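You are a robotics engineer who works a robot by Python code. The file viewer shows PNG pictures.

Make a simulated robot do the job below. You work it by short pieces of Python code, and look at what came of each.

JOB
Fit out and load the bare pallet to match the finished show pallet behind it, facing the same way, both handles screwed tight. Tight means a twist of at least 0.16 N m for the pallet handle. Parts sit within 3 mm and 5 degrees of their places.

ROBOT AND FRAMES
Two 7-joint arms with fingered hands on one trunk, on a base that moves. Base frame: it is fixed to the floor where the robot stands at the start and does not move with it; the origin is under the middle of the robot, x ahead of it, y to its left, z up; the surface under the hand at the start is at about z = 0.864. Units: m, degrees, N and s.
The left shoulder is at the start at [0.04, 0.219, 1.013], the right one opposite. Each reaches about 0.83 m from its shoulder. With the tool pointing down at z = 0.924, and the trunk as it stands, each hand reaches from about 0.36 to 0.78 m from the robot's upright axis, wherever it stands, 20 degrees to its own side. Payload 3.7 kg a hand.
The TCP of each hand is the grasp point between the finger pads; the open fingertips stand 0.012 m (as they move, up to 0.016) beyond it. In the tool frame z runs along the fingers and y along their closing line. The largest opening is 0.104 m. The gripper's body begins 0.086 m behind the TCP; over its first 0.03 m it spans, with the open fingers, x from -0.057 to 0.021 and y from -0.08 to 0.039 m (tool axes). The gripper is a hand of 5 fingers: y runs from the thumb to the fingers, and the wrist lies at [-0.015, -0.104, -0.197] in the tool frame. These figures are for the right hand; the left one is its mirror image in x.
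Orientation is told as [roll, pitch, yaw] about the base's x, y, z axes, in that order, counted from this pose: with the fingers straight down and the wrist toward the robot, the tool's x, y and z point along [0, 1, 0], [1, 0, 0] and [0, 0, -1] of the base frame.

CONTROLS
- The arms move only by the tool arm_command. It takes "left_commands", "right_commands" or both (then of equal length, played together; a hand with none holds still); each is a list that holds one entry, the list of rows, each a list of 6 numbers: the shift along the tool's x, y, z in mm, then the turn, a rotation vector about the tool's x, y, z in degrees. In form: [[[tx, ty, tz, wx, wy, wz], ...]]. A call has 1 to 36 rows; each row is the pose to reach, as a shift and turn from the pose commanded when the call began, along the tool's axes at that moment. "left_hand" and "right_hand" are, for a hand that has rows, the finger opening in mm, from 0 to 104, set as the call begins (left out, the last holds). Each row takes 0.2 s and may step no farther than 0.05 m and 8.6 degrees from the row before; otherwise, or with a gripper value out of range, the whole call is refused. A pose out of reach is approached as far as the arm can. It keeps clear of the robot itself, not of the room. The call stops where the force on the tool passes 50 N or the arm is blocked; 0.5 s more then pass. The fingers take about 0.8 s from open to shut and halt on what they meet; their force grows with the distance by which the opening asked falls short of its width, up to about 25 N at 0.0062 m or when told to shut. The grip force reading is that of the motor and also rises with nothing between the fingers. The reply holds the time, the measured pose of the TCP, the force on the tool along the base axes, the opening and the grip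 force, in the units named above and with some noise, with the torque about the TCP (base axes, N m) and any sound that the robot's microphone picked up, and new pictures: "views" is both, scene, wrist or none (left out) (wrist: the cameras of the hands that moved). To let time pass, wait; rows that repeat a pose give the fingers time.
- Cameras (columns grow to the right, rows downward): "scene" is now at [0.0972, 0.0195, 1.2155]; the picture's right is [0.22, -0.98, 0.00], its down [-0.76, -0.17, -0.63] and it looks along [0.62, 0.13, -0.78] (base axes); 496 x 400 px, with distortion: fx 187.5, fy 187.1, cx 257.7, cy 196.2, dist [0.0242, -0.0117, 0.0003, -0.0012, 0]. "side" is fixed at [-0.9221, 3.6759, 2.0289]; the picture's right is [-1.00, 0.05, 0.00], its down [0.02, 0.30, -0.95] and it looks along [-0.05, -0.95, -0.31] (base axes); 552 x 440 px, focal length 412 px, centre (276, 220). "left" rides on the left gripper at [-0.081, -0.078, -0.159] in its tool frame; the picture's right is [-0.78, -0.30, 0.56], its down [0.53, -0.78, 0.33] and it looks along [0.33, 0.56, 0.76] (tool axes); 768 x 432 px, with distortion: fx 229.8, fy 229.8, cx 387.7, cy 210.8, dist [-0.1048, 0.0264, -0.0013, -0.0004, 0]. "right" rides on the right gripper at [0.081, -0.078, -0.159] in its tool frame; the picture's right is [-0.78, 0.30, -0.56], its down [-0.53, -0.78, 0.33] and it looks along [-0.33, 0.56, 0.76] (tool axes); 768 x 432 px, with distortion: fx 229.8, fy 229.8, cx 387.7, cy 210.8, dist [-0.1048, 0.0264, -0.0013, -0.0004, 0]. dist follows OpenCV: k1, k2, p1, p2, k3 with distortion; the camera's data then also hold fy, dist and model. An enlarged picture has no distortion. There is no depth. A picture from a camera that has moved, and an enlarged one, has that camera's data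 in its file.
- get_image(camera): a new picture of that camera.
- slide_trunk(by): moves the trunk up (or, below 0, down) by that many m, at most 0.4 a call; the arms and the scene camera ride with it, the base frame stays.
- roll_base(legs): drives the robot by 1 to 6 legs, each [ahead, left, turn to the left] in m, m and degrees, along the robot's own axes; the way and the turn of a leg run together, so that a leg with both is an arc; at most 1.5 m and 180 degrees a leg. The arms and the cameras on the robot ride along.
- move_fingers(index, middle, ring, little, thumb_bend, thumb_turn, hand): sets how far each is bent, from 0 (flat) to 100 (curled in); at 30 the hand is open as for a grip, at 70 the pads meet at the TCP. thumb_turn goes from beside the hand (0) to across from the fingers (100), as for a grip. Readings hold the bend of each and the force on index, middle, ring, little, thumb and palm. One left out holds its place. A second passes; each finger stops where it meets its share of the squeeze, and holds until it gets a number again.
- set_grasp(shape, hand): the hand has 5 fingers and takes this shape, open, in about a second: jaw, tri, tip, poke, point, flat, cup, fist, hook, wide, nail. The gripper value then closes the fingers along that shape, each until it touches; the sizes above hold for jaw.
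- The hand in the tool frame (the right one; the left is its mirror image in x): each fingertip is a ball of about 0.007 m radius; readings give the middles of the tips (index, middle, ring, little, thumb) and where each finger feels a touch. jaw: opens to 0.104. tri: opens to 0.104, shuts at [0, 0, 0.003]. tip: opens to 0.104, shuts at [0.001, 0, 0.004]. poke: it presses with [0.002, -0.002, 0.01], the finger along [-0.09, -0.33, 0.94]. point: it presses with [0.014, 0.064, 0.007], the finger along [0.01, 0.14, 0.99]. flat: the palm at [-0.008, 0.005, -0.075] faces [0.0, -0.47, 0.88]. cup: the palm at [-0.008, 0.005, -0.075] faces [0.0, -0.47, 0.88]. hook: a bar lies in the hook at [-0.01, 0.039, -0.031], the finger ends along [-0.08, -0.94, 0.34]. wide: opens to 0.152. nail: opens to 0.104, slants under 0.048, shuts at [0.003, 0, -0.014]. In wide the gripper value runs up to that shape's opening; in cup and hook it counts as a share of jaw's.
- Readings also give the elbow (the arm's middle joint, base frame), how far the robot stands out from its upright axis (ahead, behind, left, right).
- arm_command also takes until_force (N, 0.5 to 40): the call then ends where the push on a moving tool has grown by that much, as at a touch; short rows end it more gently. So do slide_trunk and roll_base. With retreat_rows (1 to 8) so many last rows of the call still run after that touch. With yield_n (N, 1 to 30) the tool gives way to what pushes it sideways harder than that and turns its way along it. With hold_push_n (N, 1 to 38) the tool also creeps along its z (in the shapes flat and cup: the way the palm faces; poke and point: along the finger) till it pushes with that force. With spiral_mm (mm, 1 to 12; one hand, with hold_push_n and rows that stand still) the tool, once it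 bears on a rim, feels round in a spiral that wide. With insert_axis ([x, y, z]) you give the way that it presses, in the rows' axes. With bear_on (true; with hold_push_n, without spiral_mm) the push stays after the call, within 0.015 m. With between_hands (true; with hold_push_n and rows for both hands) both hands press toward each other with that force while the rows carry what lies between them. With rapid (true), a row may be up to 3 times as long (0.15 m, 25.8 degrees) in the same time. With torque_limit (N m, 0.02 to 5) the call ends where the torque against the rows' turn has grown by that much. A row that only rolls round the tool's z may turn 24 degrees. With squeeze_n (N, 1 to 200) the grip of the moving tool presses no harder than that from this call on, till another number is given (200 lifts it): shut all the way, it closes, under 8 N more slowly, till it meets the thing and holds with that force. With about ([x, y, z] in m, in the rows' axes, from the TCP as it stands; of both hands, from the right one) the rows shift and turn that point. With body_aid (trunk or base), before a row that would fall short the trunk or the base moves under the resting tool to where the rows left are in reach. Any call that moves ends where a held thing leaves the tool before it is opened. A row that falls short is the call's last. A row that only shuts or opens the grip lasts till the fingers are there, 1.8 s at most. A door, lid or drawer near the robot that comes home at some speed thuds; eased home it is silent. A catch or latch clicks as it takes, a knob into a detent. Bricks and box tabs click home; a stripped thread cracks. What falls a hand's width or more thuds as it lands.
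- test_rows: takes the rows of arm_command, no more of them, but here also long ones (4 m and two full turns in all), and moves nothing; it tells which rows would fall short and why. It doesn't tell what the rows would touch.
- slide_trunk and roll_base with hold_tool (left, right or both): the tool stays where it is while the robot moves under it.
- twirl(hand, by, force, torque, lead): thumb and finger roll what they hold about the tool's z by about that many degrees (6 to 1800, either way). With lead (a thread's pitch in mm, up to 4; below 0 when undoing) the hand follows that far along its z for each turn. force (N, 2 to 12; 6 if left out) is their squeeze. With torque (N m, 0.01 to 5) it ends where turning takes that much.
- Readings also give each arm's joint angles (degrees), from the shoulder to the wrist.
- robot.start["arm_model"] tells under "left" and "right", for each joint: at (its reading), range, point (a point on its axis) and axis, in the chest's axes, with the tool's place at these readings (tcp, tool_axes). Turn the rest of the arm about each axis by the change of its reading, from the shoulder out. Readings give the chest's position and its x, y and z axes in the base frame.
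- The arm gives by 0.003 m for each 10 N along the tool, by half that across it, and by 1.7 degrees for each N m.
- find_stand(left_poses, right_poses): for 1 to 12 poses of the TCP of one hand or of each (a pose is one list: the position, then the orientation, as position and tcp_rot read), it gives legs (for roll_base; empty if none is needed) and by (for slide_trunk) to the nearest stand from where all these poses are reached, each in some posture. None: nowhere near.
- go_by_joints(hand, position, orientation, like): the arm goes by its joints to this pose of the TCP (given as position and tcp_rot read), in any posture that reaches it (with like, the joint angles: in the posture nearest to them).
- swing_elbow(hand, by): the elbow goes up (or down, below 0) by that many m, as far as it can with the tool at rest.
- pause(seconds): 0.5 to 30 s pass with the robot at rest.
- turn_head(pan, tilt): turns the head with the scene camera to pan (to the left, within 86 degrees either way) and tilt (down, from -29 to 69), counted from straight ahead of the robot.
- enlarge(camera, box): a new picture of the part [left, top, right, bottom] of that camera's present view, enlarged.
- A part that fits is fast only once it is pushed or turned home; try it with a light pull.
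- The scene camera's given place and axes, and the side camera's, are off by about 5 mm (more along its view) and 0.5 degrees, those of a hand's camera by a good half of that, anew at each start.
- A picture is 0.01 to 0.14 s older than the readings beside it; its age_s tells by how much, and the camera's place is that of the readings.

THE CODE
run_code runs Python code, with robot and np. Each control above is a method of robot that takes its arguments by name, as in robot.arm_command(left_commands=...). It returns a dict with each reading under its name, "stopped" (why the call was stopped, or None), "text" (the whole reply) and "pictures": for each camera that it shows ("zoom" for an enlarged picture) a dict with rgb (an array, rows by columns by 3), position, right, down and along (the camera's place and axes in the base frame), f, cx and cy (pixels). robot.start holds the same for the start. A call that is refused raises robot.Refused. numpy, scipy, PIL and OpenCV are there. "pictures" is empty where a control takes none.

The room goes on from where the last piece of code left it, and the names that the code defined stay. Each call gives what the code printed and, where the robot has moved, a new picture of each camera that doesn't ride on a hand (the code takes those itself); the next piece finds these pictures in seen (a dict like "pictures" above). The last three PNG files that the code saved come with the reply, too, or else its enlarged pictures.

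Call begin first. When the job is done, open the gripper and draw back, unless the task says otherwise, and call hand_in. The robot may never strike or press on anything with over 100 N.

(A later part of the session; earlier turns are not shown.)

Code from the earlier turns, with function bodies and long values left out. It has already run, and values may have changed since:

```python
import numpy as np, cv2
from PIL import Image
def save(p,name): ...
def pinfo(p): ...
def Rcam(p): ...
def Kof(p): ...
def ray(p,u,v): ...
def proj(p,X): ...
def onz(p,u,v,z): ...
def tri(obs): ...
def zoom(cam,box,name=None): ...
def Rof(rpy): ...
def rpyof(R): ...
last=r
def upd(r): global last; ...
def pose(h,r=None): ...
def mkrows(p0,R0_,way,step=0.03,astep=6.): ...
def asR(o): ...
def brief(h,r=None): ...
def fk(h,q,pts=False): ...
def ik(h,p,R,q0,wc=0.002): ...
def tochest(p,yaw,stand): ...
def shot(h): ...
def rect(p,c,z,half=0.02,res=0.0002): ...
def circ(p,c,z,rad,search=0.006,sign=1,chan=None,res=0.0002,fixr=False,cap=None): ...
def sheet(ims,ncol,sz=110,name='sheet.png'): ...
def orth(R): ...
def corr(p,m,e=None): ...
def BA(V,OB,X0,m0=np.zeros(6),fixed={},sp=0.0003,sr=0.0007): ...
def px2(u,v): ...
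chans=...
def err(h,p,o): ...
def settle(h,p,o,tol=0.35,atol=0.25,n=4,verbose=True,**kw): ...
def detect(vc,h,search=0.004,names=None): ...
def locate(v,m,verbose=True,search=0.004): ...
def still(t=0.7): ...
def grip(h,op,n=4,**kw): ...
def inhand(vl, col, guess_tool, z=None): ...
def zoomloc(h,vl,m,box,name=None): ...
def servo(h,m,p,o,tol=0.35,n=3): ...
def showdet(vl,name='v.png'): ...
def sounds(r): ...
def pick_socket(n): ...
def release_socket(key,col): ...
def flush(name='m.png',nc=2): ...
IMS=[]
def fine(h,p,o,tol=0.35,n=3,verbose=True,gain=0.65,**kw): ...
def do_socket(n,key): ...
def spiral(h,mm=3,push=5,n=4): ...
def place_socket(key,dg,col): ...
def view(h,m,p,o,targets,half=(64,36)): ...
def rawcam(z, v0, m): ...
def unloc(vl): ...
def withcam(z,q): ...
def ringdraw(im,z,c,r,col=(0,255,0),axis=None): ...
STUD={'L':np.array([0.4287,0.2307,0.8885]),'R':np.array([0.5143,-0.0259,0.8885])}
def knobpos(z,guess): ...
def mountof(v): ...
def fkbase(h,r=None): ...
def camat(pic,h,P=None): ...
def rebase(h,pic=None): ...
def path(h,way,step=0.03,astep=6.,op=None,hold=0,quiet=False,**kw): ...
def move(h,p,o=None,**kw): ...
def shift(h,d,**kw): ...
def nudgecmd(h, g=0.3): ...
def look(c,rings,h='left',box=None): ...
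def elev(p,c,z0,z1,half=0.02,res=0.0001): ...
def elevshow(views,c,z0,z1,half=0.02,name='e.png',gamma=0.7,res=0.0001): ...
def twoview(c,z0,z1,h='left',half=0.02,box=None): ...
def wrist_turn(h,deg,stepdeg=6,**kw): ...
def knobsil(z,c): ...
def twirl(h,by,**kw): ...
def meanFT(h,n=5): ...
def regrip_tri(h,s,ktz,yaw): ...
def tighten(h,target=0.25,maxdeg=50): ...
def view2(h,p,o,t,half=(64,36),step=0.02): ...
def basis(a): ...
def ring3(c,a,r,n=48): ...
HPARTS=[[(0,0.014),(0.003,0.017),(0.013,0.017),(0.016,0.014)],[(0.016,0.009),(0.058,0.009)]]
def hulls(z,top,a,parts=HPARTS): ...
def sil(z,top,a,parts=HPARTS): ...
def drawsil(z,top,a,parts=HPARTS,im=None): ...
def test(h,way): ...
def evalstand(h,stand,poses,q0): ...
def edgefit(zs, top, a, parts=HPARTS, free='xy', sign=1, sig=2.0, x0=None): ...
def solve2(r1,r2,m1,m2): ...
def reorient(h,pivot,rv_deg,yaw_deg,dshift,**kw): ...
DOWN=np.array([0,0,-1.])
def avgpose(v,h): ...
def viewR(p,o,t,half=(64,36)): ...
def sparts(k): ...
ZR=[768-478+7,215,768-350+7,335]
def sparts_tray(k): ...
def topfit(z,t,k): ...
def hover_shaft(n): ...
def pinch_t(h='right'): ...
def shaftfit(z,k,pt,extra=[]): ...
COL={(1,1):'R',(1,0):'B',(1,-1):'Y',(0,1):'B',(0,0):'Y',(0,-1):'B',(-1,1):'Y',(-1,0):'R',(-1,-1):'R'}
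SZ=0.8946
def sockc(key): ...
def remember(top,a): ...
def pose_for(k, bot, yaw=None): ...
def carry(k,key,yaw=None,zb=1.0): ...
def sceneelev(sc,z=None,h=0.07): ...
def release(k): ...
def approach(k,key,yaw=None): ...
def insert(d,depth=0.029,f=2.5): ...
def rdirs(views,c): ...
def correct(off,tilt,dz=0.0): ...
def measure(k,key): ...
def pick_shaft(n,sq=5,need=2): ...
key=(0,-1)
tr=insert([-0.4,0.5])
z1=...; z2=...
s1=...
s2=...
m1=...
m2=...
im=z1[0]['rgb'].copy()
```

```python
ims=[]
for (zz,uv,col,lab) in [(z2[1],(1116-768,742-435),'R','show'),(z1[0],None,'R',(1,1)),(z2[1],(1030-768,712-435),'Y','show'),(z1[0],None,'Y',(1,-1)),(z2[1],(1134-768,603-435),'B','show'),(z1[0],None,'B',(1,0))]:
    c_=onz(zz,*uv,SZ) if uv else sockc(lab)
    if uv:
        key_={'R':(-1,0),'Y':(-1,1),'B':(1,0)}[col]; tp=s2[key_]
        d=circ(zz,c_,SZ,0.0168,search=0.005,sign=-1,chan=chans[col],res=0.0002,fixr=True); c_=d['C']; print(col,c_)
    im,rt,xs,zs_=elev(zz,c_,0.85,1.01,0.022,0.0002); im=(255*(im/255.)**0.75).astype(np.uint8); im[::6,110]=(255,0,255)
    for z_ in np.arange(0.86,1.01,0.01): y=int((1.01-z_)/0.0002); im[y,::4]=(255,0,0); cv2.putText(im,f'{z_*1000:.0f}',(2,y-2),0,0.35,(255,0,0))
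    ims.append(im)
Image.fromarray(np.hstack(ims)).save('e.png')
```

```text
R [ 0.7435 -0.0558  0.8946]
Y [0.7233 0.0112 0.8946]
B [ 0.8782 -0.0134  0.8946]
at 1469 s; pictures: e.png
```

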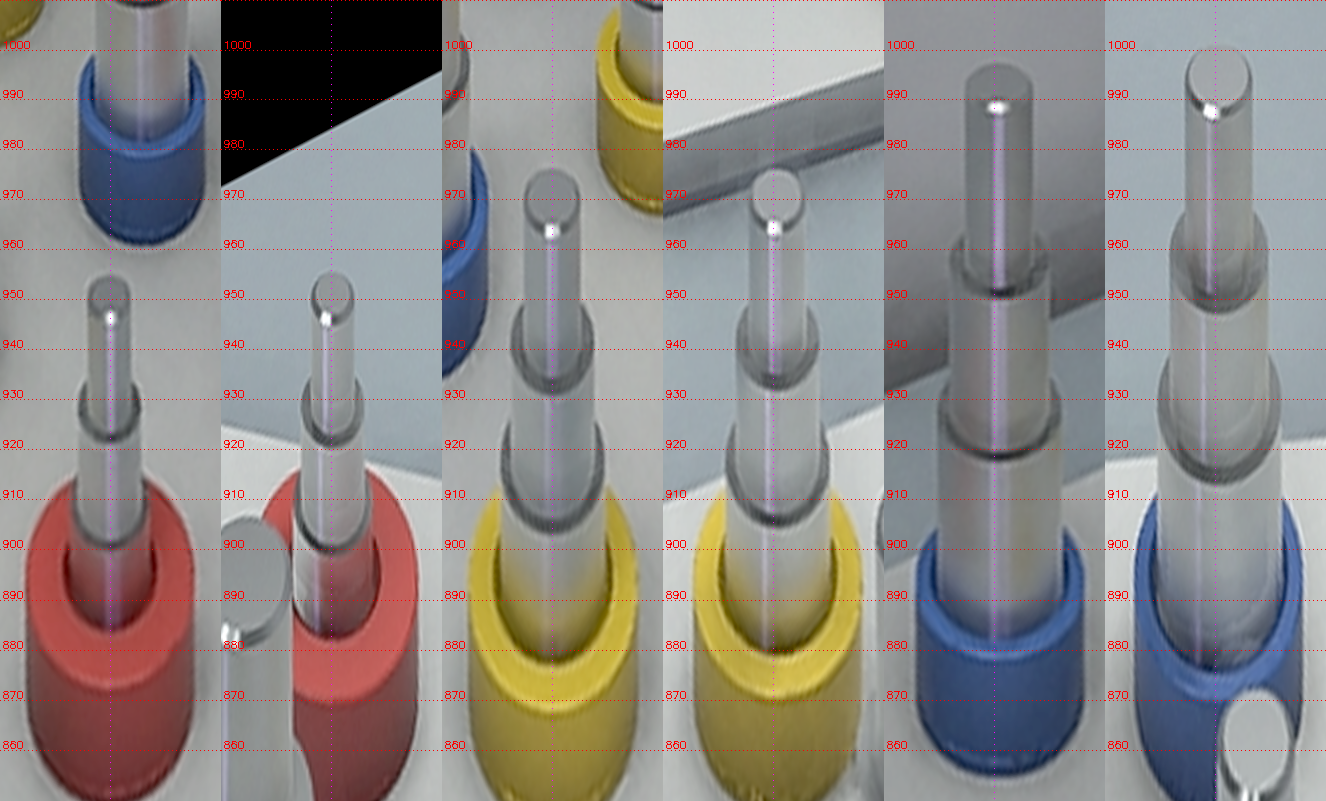

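```python
move('right',[0.42,-0.20,1.20],-10,step=0.015,astep=3,hold=2)
upd(robot.set_grasp(shape='jaw',hand='right')); upd(robot.set_grasp(shape='jaw',hand='left')); r=still(1.5)
print(r['left_position'],r['left_opening'],r['right_position'],r['right_opening'])
zoom('scene',[245,110,400,245],'final');
```

```text
right t 1473.9 p [0.4198, -0.1992, 1.1998] [-0.1, 0.0, -9.9] F [0.9, 0.0, -0.7] T [0.03, -0.02, 0.03] op 0.0413 g 0.0 stop: None
[0.4209, 0.5197, 1.1415] 0.0961 [0.4198, -0.1992, 1.1998] 0.0978
at 1478 s; pictures: scene, side, final.png
```

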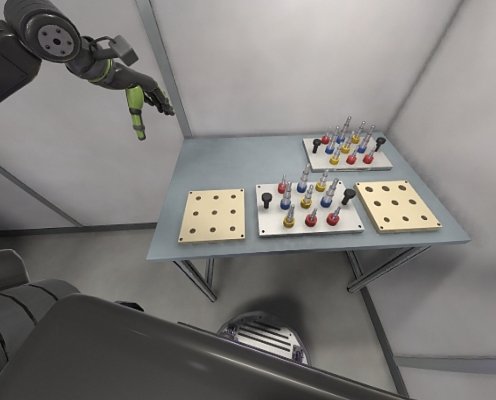

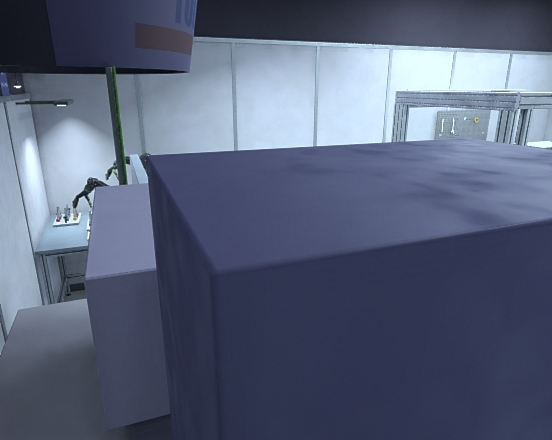

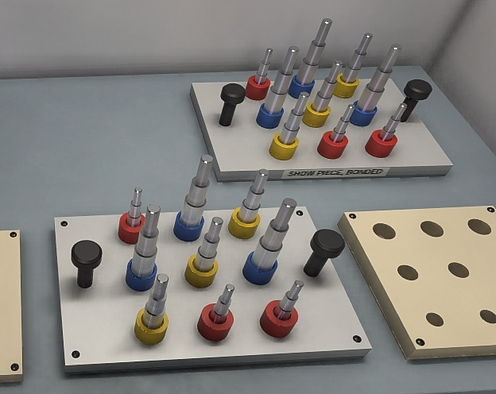

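Request:
hand_in()

```text
Handed in.
```

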